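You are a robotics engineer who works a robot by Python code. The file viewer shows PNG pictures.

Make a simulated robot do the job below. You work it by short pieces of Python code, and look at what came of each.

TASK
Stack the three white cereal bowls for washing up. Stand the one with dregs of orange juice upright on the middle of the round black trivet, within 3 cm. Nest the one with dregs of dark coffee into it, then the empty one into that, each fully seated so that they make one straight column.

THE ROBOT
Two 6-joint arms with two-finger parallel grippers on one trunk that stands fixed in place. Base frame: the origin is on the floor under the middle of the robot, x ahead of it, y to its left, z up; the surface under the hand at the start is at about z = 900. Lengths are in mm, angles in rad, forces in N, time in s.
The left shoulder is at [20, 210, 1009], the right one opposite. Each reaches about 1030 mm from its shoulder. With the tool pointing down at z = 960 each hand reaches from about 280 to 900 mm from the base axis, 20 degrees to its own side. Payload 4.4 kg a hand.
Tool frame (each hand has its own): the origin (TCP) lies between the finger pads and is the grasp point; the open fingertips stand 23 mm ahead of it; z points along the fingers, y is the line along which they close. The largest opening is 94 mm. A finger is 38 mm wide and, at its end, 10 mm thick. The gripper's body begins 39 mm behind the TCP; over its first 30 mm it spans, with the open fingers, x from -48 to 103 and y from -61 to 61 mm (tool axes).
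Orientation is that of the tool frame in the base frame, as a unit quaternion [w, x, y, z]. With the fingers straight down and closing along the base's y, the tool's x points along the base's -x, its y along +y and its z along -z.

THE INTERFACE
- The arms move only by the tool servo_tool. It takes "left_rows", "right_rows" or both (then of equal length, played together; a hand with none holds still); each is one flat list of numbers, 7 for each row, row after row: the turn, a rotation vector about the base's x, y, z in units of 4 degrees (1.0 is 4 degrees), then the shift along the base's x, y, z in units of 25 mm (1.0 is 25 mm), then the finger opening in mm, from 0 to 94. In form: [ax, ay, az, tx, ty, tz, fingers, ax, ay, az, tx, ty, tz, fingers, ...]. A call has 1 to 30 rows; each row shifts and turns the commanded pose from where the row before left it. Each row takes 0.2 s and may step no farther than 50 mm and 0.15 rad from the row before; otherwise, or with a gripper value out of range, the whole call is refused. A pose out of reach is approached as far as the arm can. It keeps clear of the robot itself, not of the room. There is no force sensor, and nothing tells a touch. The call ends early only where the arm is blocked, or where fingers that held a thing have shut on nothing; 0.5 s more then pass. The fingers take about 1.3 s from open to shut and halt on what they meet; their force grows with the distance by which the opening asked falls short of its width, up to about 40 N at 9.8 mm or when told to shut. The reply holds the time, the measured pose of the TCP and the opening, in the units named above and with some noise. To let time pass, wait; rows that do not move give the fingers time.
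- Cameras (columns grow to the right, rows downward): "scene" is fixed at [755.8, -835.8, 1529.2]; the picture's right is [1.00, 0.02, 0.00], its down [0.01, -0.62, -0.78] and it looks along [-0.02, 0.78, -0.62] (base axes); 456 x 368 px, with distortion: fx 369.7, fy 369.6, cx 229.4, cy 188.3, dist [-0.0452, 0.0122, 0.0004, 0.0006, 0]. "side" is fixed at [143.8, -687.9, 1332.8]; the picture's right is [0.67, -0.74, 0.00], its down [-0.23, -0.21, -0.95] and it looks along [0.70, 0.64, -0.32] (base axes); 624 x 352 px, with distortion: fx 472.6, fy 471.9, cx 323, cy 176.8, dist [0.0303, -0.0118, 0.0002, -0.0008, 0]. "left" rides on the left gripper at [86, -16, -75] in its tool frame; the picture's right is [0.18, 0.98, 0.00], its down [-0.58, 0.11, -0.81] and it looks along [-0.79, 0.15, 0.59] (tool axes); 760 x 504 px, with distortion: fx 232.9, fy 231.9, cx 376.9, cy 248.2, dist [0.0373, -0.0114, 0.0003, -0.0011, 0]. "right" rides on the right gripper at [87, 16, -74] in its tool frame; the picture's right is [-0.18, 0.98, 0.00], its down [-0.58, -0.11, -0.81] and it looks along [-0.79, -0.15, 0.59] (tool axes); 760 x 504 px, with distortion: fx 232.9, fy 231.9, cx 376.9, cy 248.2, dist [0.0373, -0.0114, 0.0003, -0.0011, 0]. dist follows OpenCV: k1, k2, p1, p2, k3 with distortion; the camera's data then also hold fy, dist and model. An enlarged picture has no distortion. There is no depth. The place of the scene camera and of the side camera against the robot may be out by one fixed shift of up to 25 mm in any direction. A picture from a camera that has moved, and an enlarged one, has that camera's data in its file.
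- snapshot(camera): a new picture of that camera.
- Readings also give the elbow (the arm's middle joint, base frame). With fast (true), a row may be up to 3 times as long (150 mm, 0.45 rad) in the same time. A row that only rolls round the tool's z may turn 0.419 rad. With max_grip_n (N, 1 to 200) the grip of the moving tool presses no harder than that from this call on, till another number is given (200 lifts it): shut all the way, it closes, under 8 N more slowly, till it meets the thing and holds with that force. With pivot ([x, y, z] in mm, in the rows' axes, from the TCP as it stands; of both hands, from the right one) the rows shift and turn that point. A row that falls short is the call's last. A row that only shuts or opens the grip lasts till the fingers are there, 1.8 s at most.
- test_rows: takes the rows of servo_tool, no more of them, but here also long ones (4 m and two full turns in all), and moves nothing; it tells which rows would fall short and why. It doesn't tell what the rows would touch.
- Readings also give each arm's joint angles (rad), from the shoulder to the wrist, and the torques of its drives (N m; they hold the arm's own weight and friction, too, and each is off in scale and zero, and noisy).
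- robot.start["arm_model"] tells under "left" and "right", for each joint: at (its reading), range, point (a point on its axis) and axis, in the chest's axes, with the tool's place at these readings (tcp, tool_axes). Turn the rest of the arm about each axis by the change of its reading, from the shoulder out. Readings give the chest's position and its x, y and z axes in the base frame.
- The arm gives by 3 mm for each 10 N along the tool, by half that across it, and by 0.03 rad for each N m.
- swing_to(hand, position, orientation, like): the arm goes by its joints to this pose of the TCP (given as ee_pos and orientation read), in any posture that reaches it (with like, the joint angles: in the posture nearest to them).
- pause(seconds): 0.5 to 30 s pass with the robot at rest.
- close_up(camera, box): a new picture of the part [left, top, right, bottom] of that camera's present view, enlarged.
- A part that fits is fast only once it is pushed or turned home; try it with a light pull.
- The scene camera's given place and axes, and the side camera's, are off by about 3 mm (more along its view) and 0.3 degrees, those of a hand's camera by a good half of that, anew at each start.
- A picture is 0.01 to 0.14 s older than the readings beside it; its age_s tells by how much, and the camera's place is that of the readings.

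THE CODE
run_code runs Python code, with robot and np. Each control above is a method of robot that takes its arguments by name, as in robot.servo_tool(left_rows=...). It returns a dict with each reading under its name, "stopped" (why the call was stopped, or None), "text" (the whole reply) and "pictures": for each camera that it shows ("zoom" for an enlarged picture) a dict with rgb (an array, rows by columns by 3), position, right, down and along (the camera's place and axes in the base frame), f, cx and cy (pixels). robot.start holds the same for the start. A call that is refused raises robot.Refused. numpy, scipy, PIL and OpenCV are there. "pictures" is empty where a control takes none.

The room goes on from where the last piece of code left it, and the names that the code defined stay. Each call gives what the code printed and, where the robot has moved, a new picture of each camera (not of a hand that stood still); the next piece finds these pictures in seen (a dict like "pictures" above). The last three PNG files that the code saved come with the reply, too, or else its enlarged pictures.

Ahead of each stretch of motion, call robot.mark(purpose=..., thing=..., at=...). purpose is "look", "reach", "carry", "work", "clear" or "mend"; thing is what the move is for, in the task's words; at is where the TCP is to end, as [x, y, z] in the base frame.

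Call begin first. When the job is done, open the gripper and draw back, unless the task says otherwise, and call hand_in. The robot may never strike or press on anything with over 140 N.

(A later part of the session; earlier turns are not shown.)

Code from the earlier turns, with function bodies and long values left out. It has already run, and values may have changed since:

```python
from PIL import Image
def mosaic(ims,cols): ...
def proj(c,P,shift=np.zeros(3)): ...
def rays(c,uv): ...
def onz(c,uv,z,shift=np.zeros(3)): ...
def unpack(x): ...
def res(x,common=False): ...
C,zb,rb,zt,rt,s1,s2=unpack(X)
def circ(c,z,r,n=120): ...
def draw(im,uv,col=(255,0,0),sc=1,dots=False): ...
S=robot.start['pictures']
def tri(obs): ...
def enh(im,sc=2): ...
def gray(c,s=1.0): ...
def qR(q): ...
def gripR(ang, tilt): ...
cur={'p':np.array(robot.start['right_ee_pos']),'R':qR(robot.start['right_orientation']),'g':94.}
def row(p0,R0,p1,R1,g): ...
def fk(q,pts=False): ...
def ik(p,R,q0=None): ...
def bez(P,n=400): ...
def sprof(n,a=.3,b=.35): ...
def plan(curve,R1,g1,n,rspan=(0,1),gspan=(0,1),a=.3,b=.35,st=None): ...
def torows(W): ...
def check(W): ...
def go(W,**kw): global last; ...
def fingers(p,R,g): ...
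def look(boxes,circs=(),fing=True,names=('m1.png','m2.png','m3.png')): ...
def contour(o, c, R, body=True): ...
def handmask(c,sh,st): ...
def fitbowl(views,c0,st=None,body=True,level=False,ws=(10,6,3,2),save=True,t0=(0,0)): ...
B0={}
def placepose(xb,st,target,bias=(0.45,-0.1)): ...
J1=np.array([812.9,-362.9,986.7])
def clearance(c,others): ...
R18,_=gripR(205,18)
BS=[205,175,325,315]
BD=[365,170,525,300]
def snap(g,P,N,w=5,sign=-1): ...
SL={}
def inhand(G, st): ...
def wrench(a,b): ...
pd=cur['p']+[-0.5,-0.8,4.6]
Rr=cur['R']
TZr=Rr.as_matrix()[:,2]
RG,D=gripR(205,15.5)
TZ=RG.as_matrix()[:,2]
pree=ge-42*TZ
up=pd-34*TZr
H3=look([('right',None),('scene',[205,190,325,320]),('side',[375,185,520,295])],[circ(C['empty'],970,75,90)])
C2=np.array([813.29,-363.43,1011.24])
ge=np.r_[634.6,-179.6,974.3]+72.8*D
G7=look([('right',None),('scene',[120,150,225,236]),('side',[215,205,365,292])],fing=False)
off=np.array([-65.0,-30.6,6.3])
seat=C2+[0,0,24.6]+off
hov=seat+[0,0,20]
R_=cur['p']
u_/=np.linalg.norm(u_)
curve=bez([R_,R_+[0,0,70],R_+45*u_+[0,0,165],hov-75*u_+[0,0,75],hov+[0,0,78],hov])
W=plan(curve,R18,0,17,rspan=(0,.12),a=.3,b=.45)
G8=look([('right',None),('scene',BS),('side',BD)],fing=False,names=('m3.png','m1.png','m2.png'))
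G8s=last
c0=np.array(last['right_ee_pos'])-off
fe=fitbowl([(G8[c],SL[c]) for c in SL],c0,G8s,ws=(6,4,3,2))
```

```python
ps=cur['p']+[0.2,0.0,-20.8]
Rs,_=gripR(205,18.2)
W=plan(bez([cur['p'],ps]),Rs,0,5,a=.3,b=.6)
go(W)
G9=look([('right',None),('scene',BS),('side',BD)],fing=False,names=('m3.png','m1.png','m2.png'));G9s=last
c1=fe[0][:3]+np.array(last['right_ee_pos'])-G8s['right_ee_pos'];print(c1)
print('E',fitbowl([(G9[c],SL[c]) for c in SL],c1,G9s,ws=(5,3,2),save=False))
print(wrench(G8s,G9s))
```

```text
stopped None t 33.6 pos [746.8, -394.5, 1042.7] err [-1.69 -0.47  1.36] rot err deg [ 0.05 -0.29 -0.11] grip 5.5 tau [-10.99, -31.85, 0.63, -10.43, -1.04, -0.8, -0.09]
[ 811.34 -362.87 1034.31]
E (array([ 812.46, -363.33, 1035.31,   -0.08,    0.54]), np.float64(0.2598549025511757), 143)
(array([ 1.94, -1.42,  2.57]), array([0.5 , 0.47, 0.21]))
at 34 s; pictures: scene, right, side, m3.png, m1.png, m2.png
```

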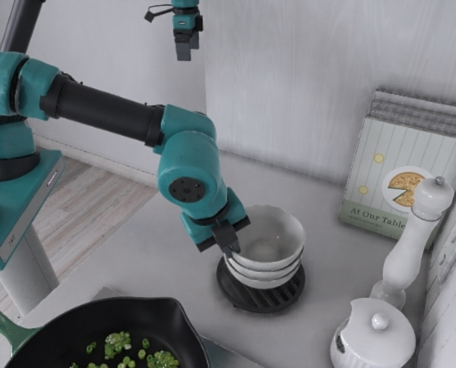

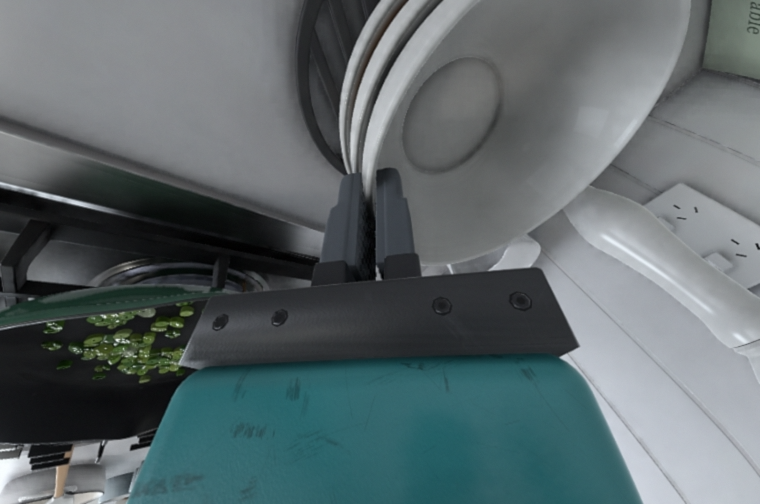

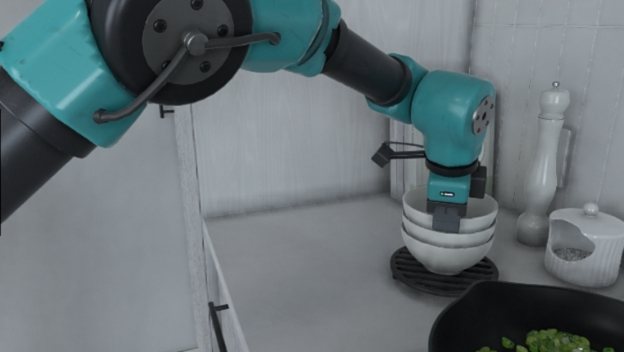

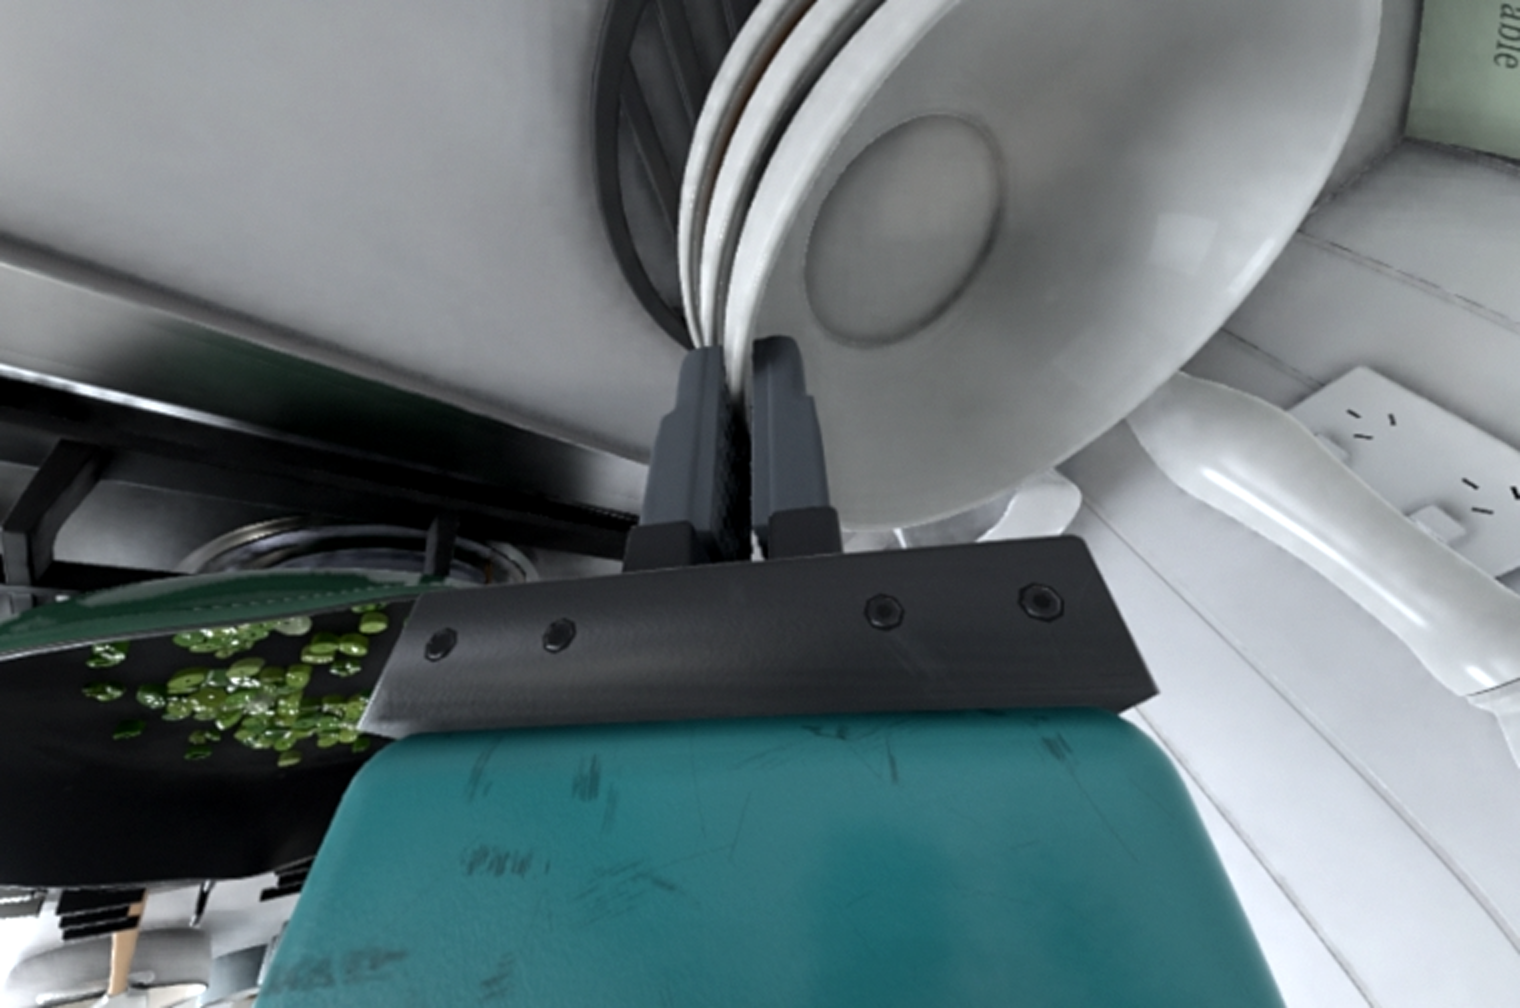

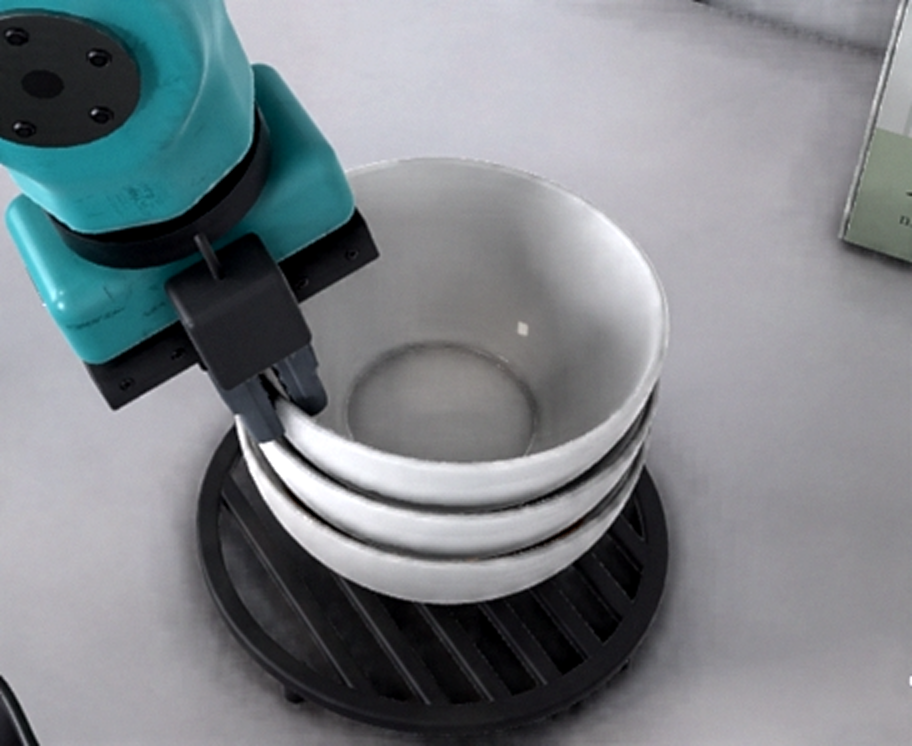

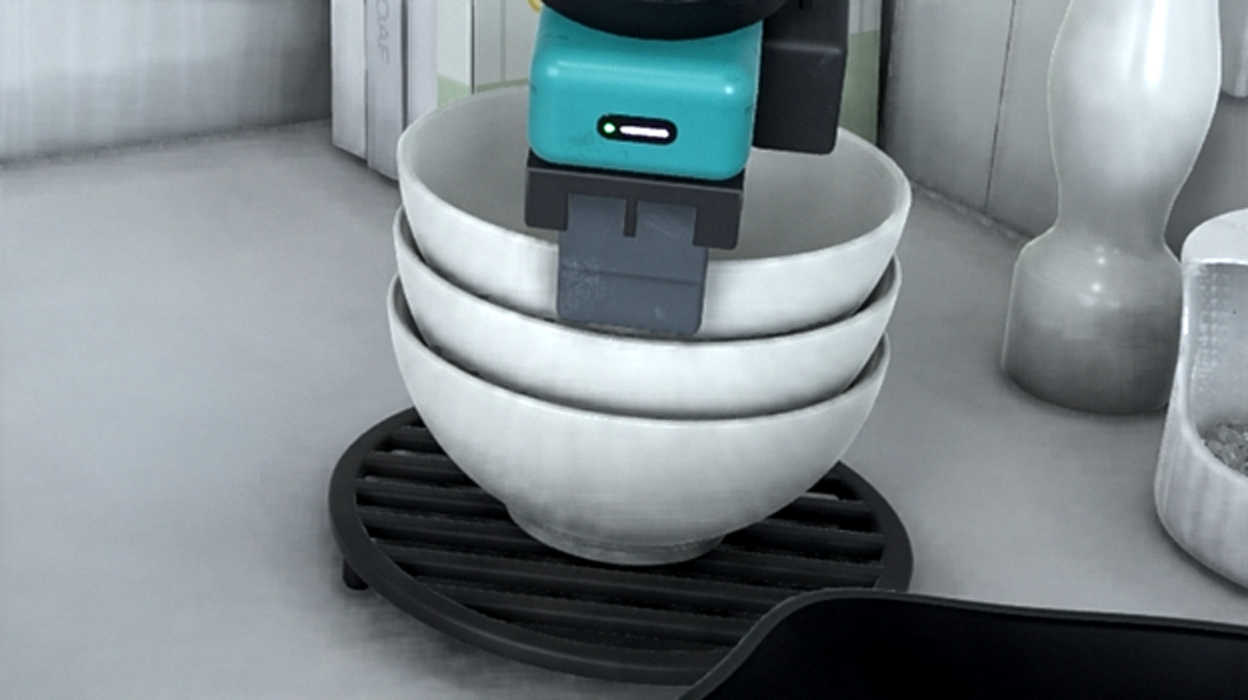

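```python
Rr=cur['R'];TZr=Rr.as_matrix()[:,2];p0=cur['p']
pend=np.array([650,-385,1185.])
robot.mark(purpose='clear',thing='empty bowl',at=[float(v) for v in pend])
W=[(p0,Rr,32.)]+plan(bez([p0,p0-70*TZr,p0-110*TZr+[-20,10,0],pend]),Rr,94,9,gspan=(.3,1),a=.4,b=.35,st={'p':p0,'R':Rr,'g':32.})
if check(W): go(W)
H4=look([('scene',[205,180,325,320]),('side',[370,172,525,298])],fing=False)
f4=fitbowl([(H4[c],SL[c]) for c in SL],C2+[0,0,24.5],save=False,ws=(6,4,3,2));print(f4,J1,C2,C['trivet'])
ims=[]
for cam in('scene','side'):
    n=robot.snapshot(camera=cam)['pictures'][cam]['rgb'].astype(int)
    ims.append(np.clip(np.abs(n-S[cam]['rgb'].astype(int))*3,0,255).astype(np.uint8))
Image.fromarray(mosaic(ims,2)).save('m3.png')
```

```text
rows 10 max step 27.245740694892568 max turn 0.0
every row is in reach
stopped None t 36.4 pos [651.6, -385.2, 1186.7] err [ 1.6 -0.2  1.7] rot err deg [-0.1  -0.31 -0.23] grip 93.5 tau [-7.9, -22.31, 0.47, -11.17, -1.05, -0.46, -0.17]
(array([ 812.49, -363.96, 1035.91,    0.1 ,    0.06]), np.float64(0.3062072837446055), 277) [ 812.9 -362.9  986.7] [ 813.29 -363.43 1011.24] [ 814.09 -361.97]
at 36 s; pictures: scene, right, side, m1.png, m2.png, m3.png
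```

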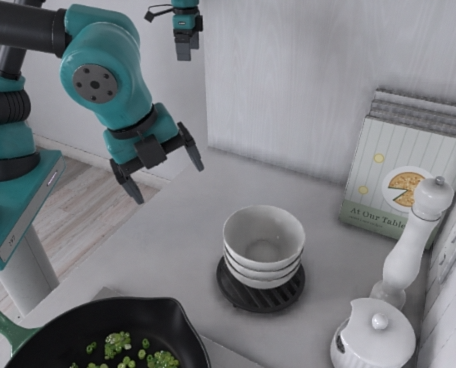

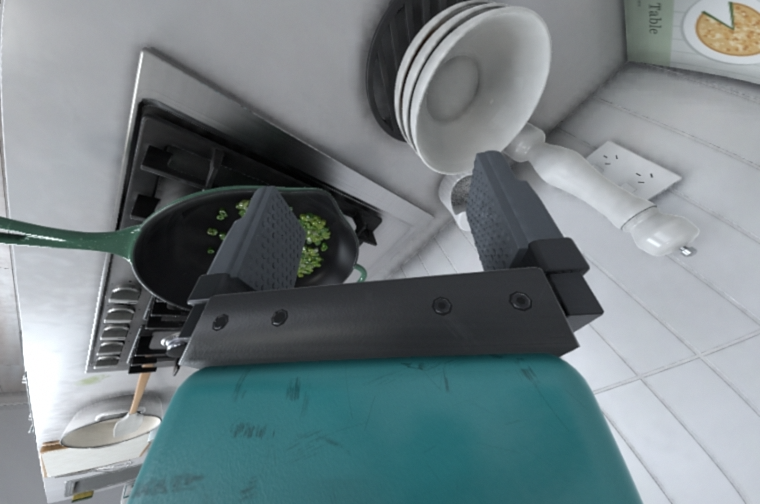

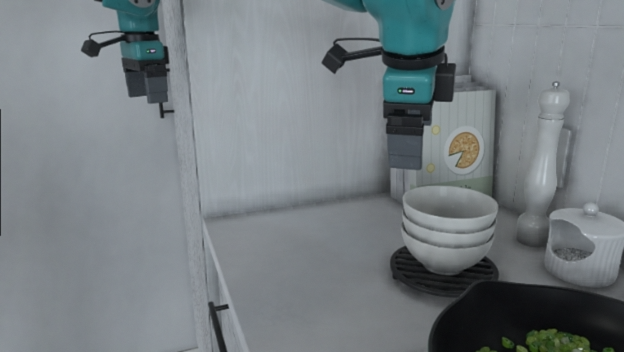

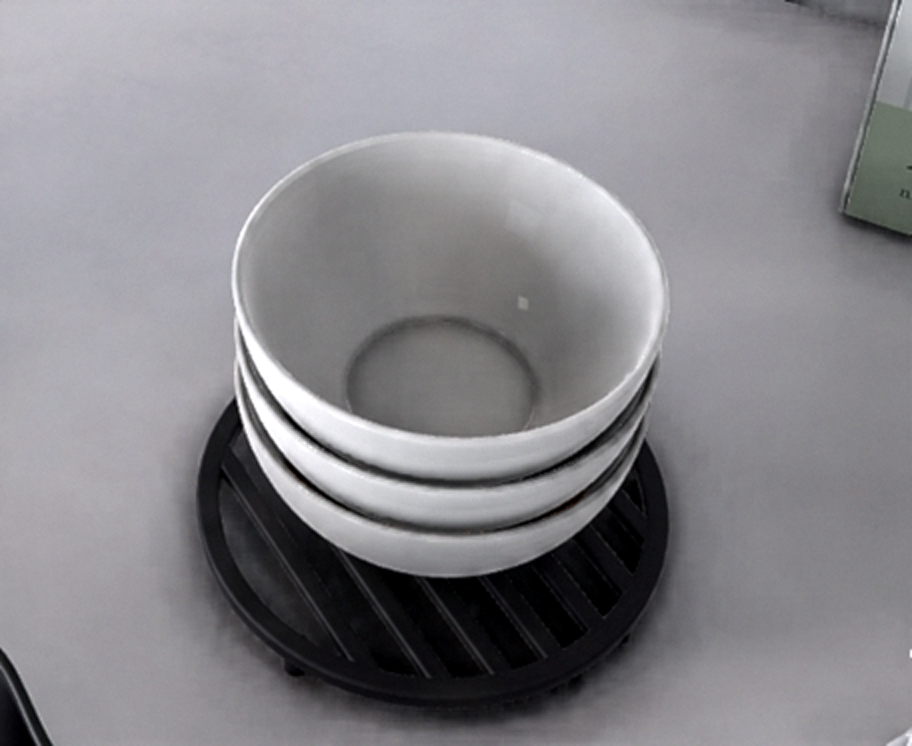

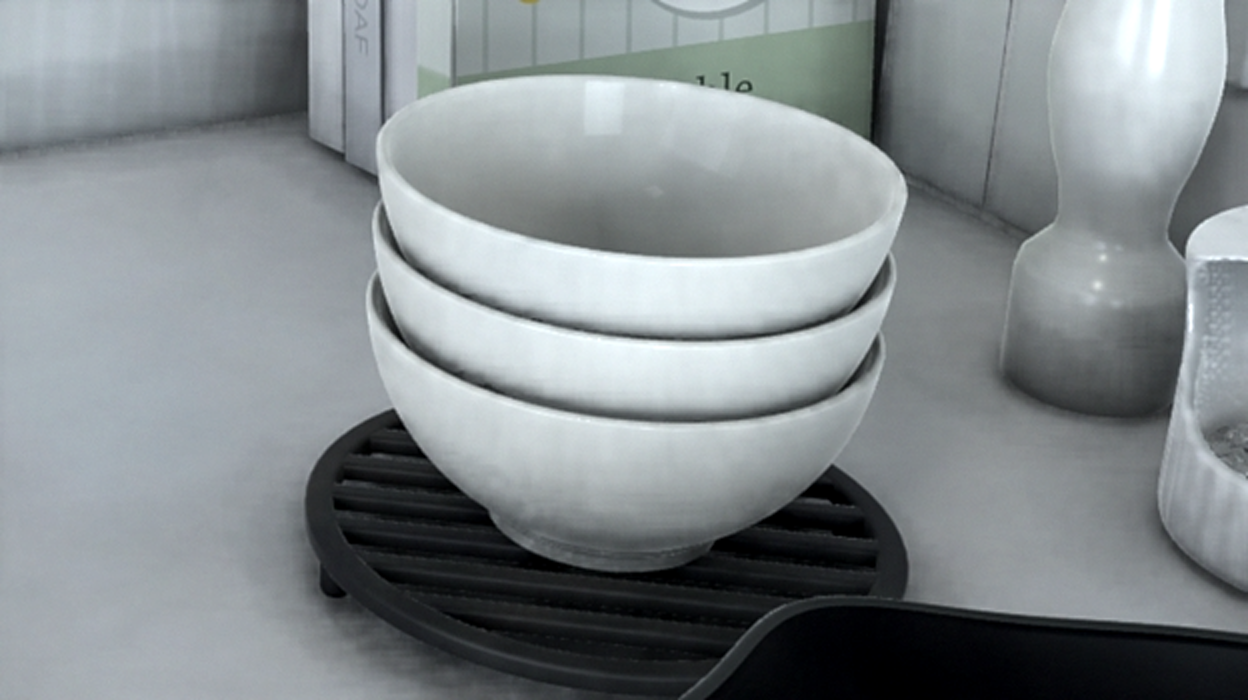

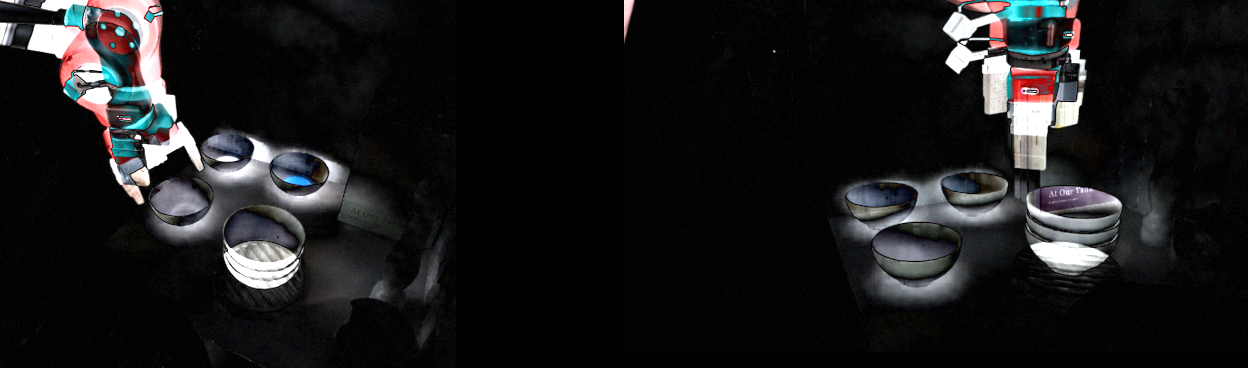

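Request:
hand_in()

```text
Handed in.
```

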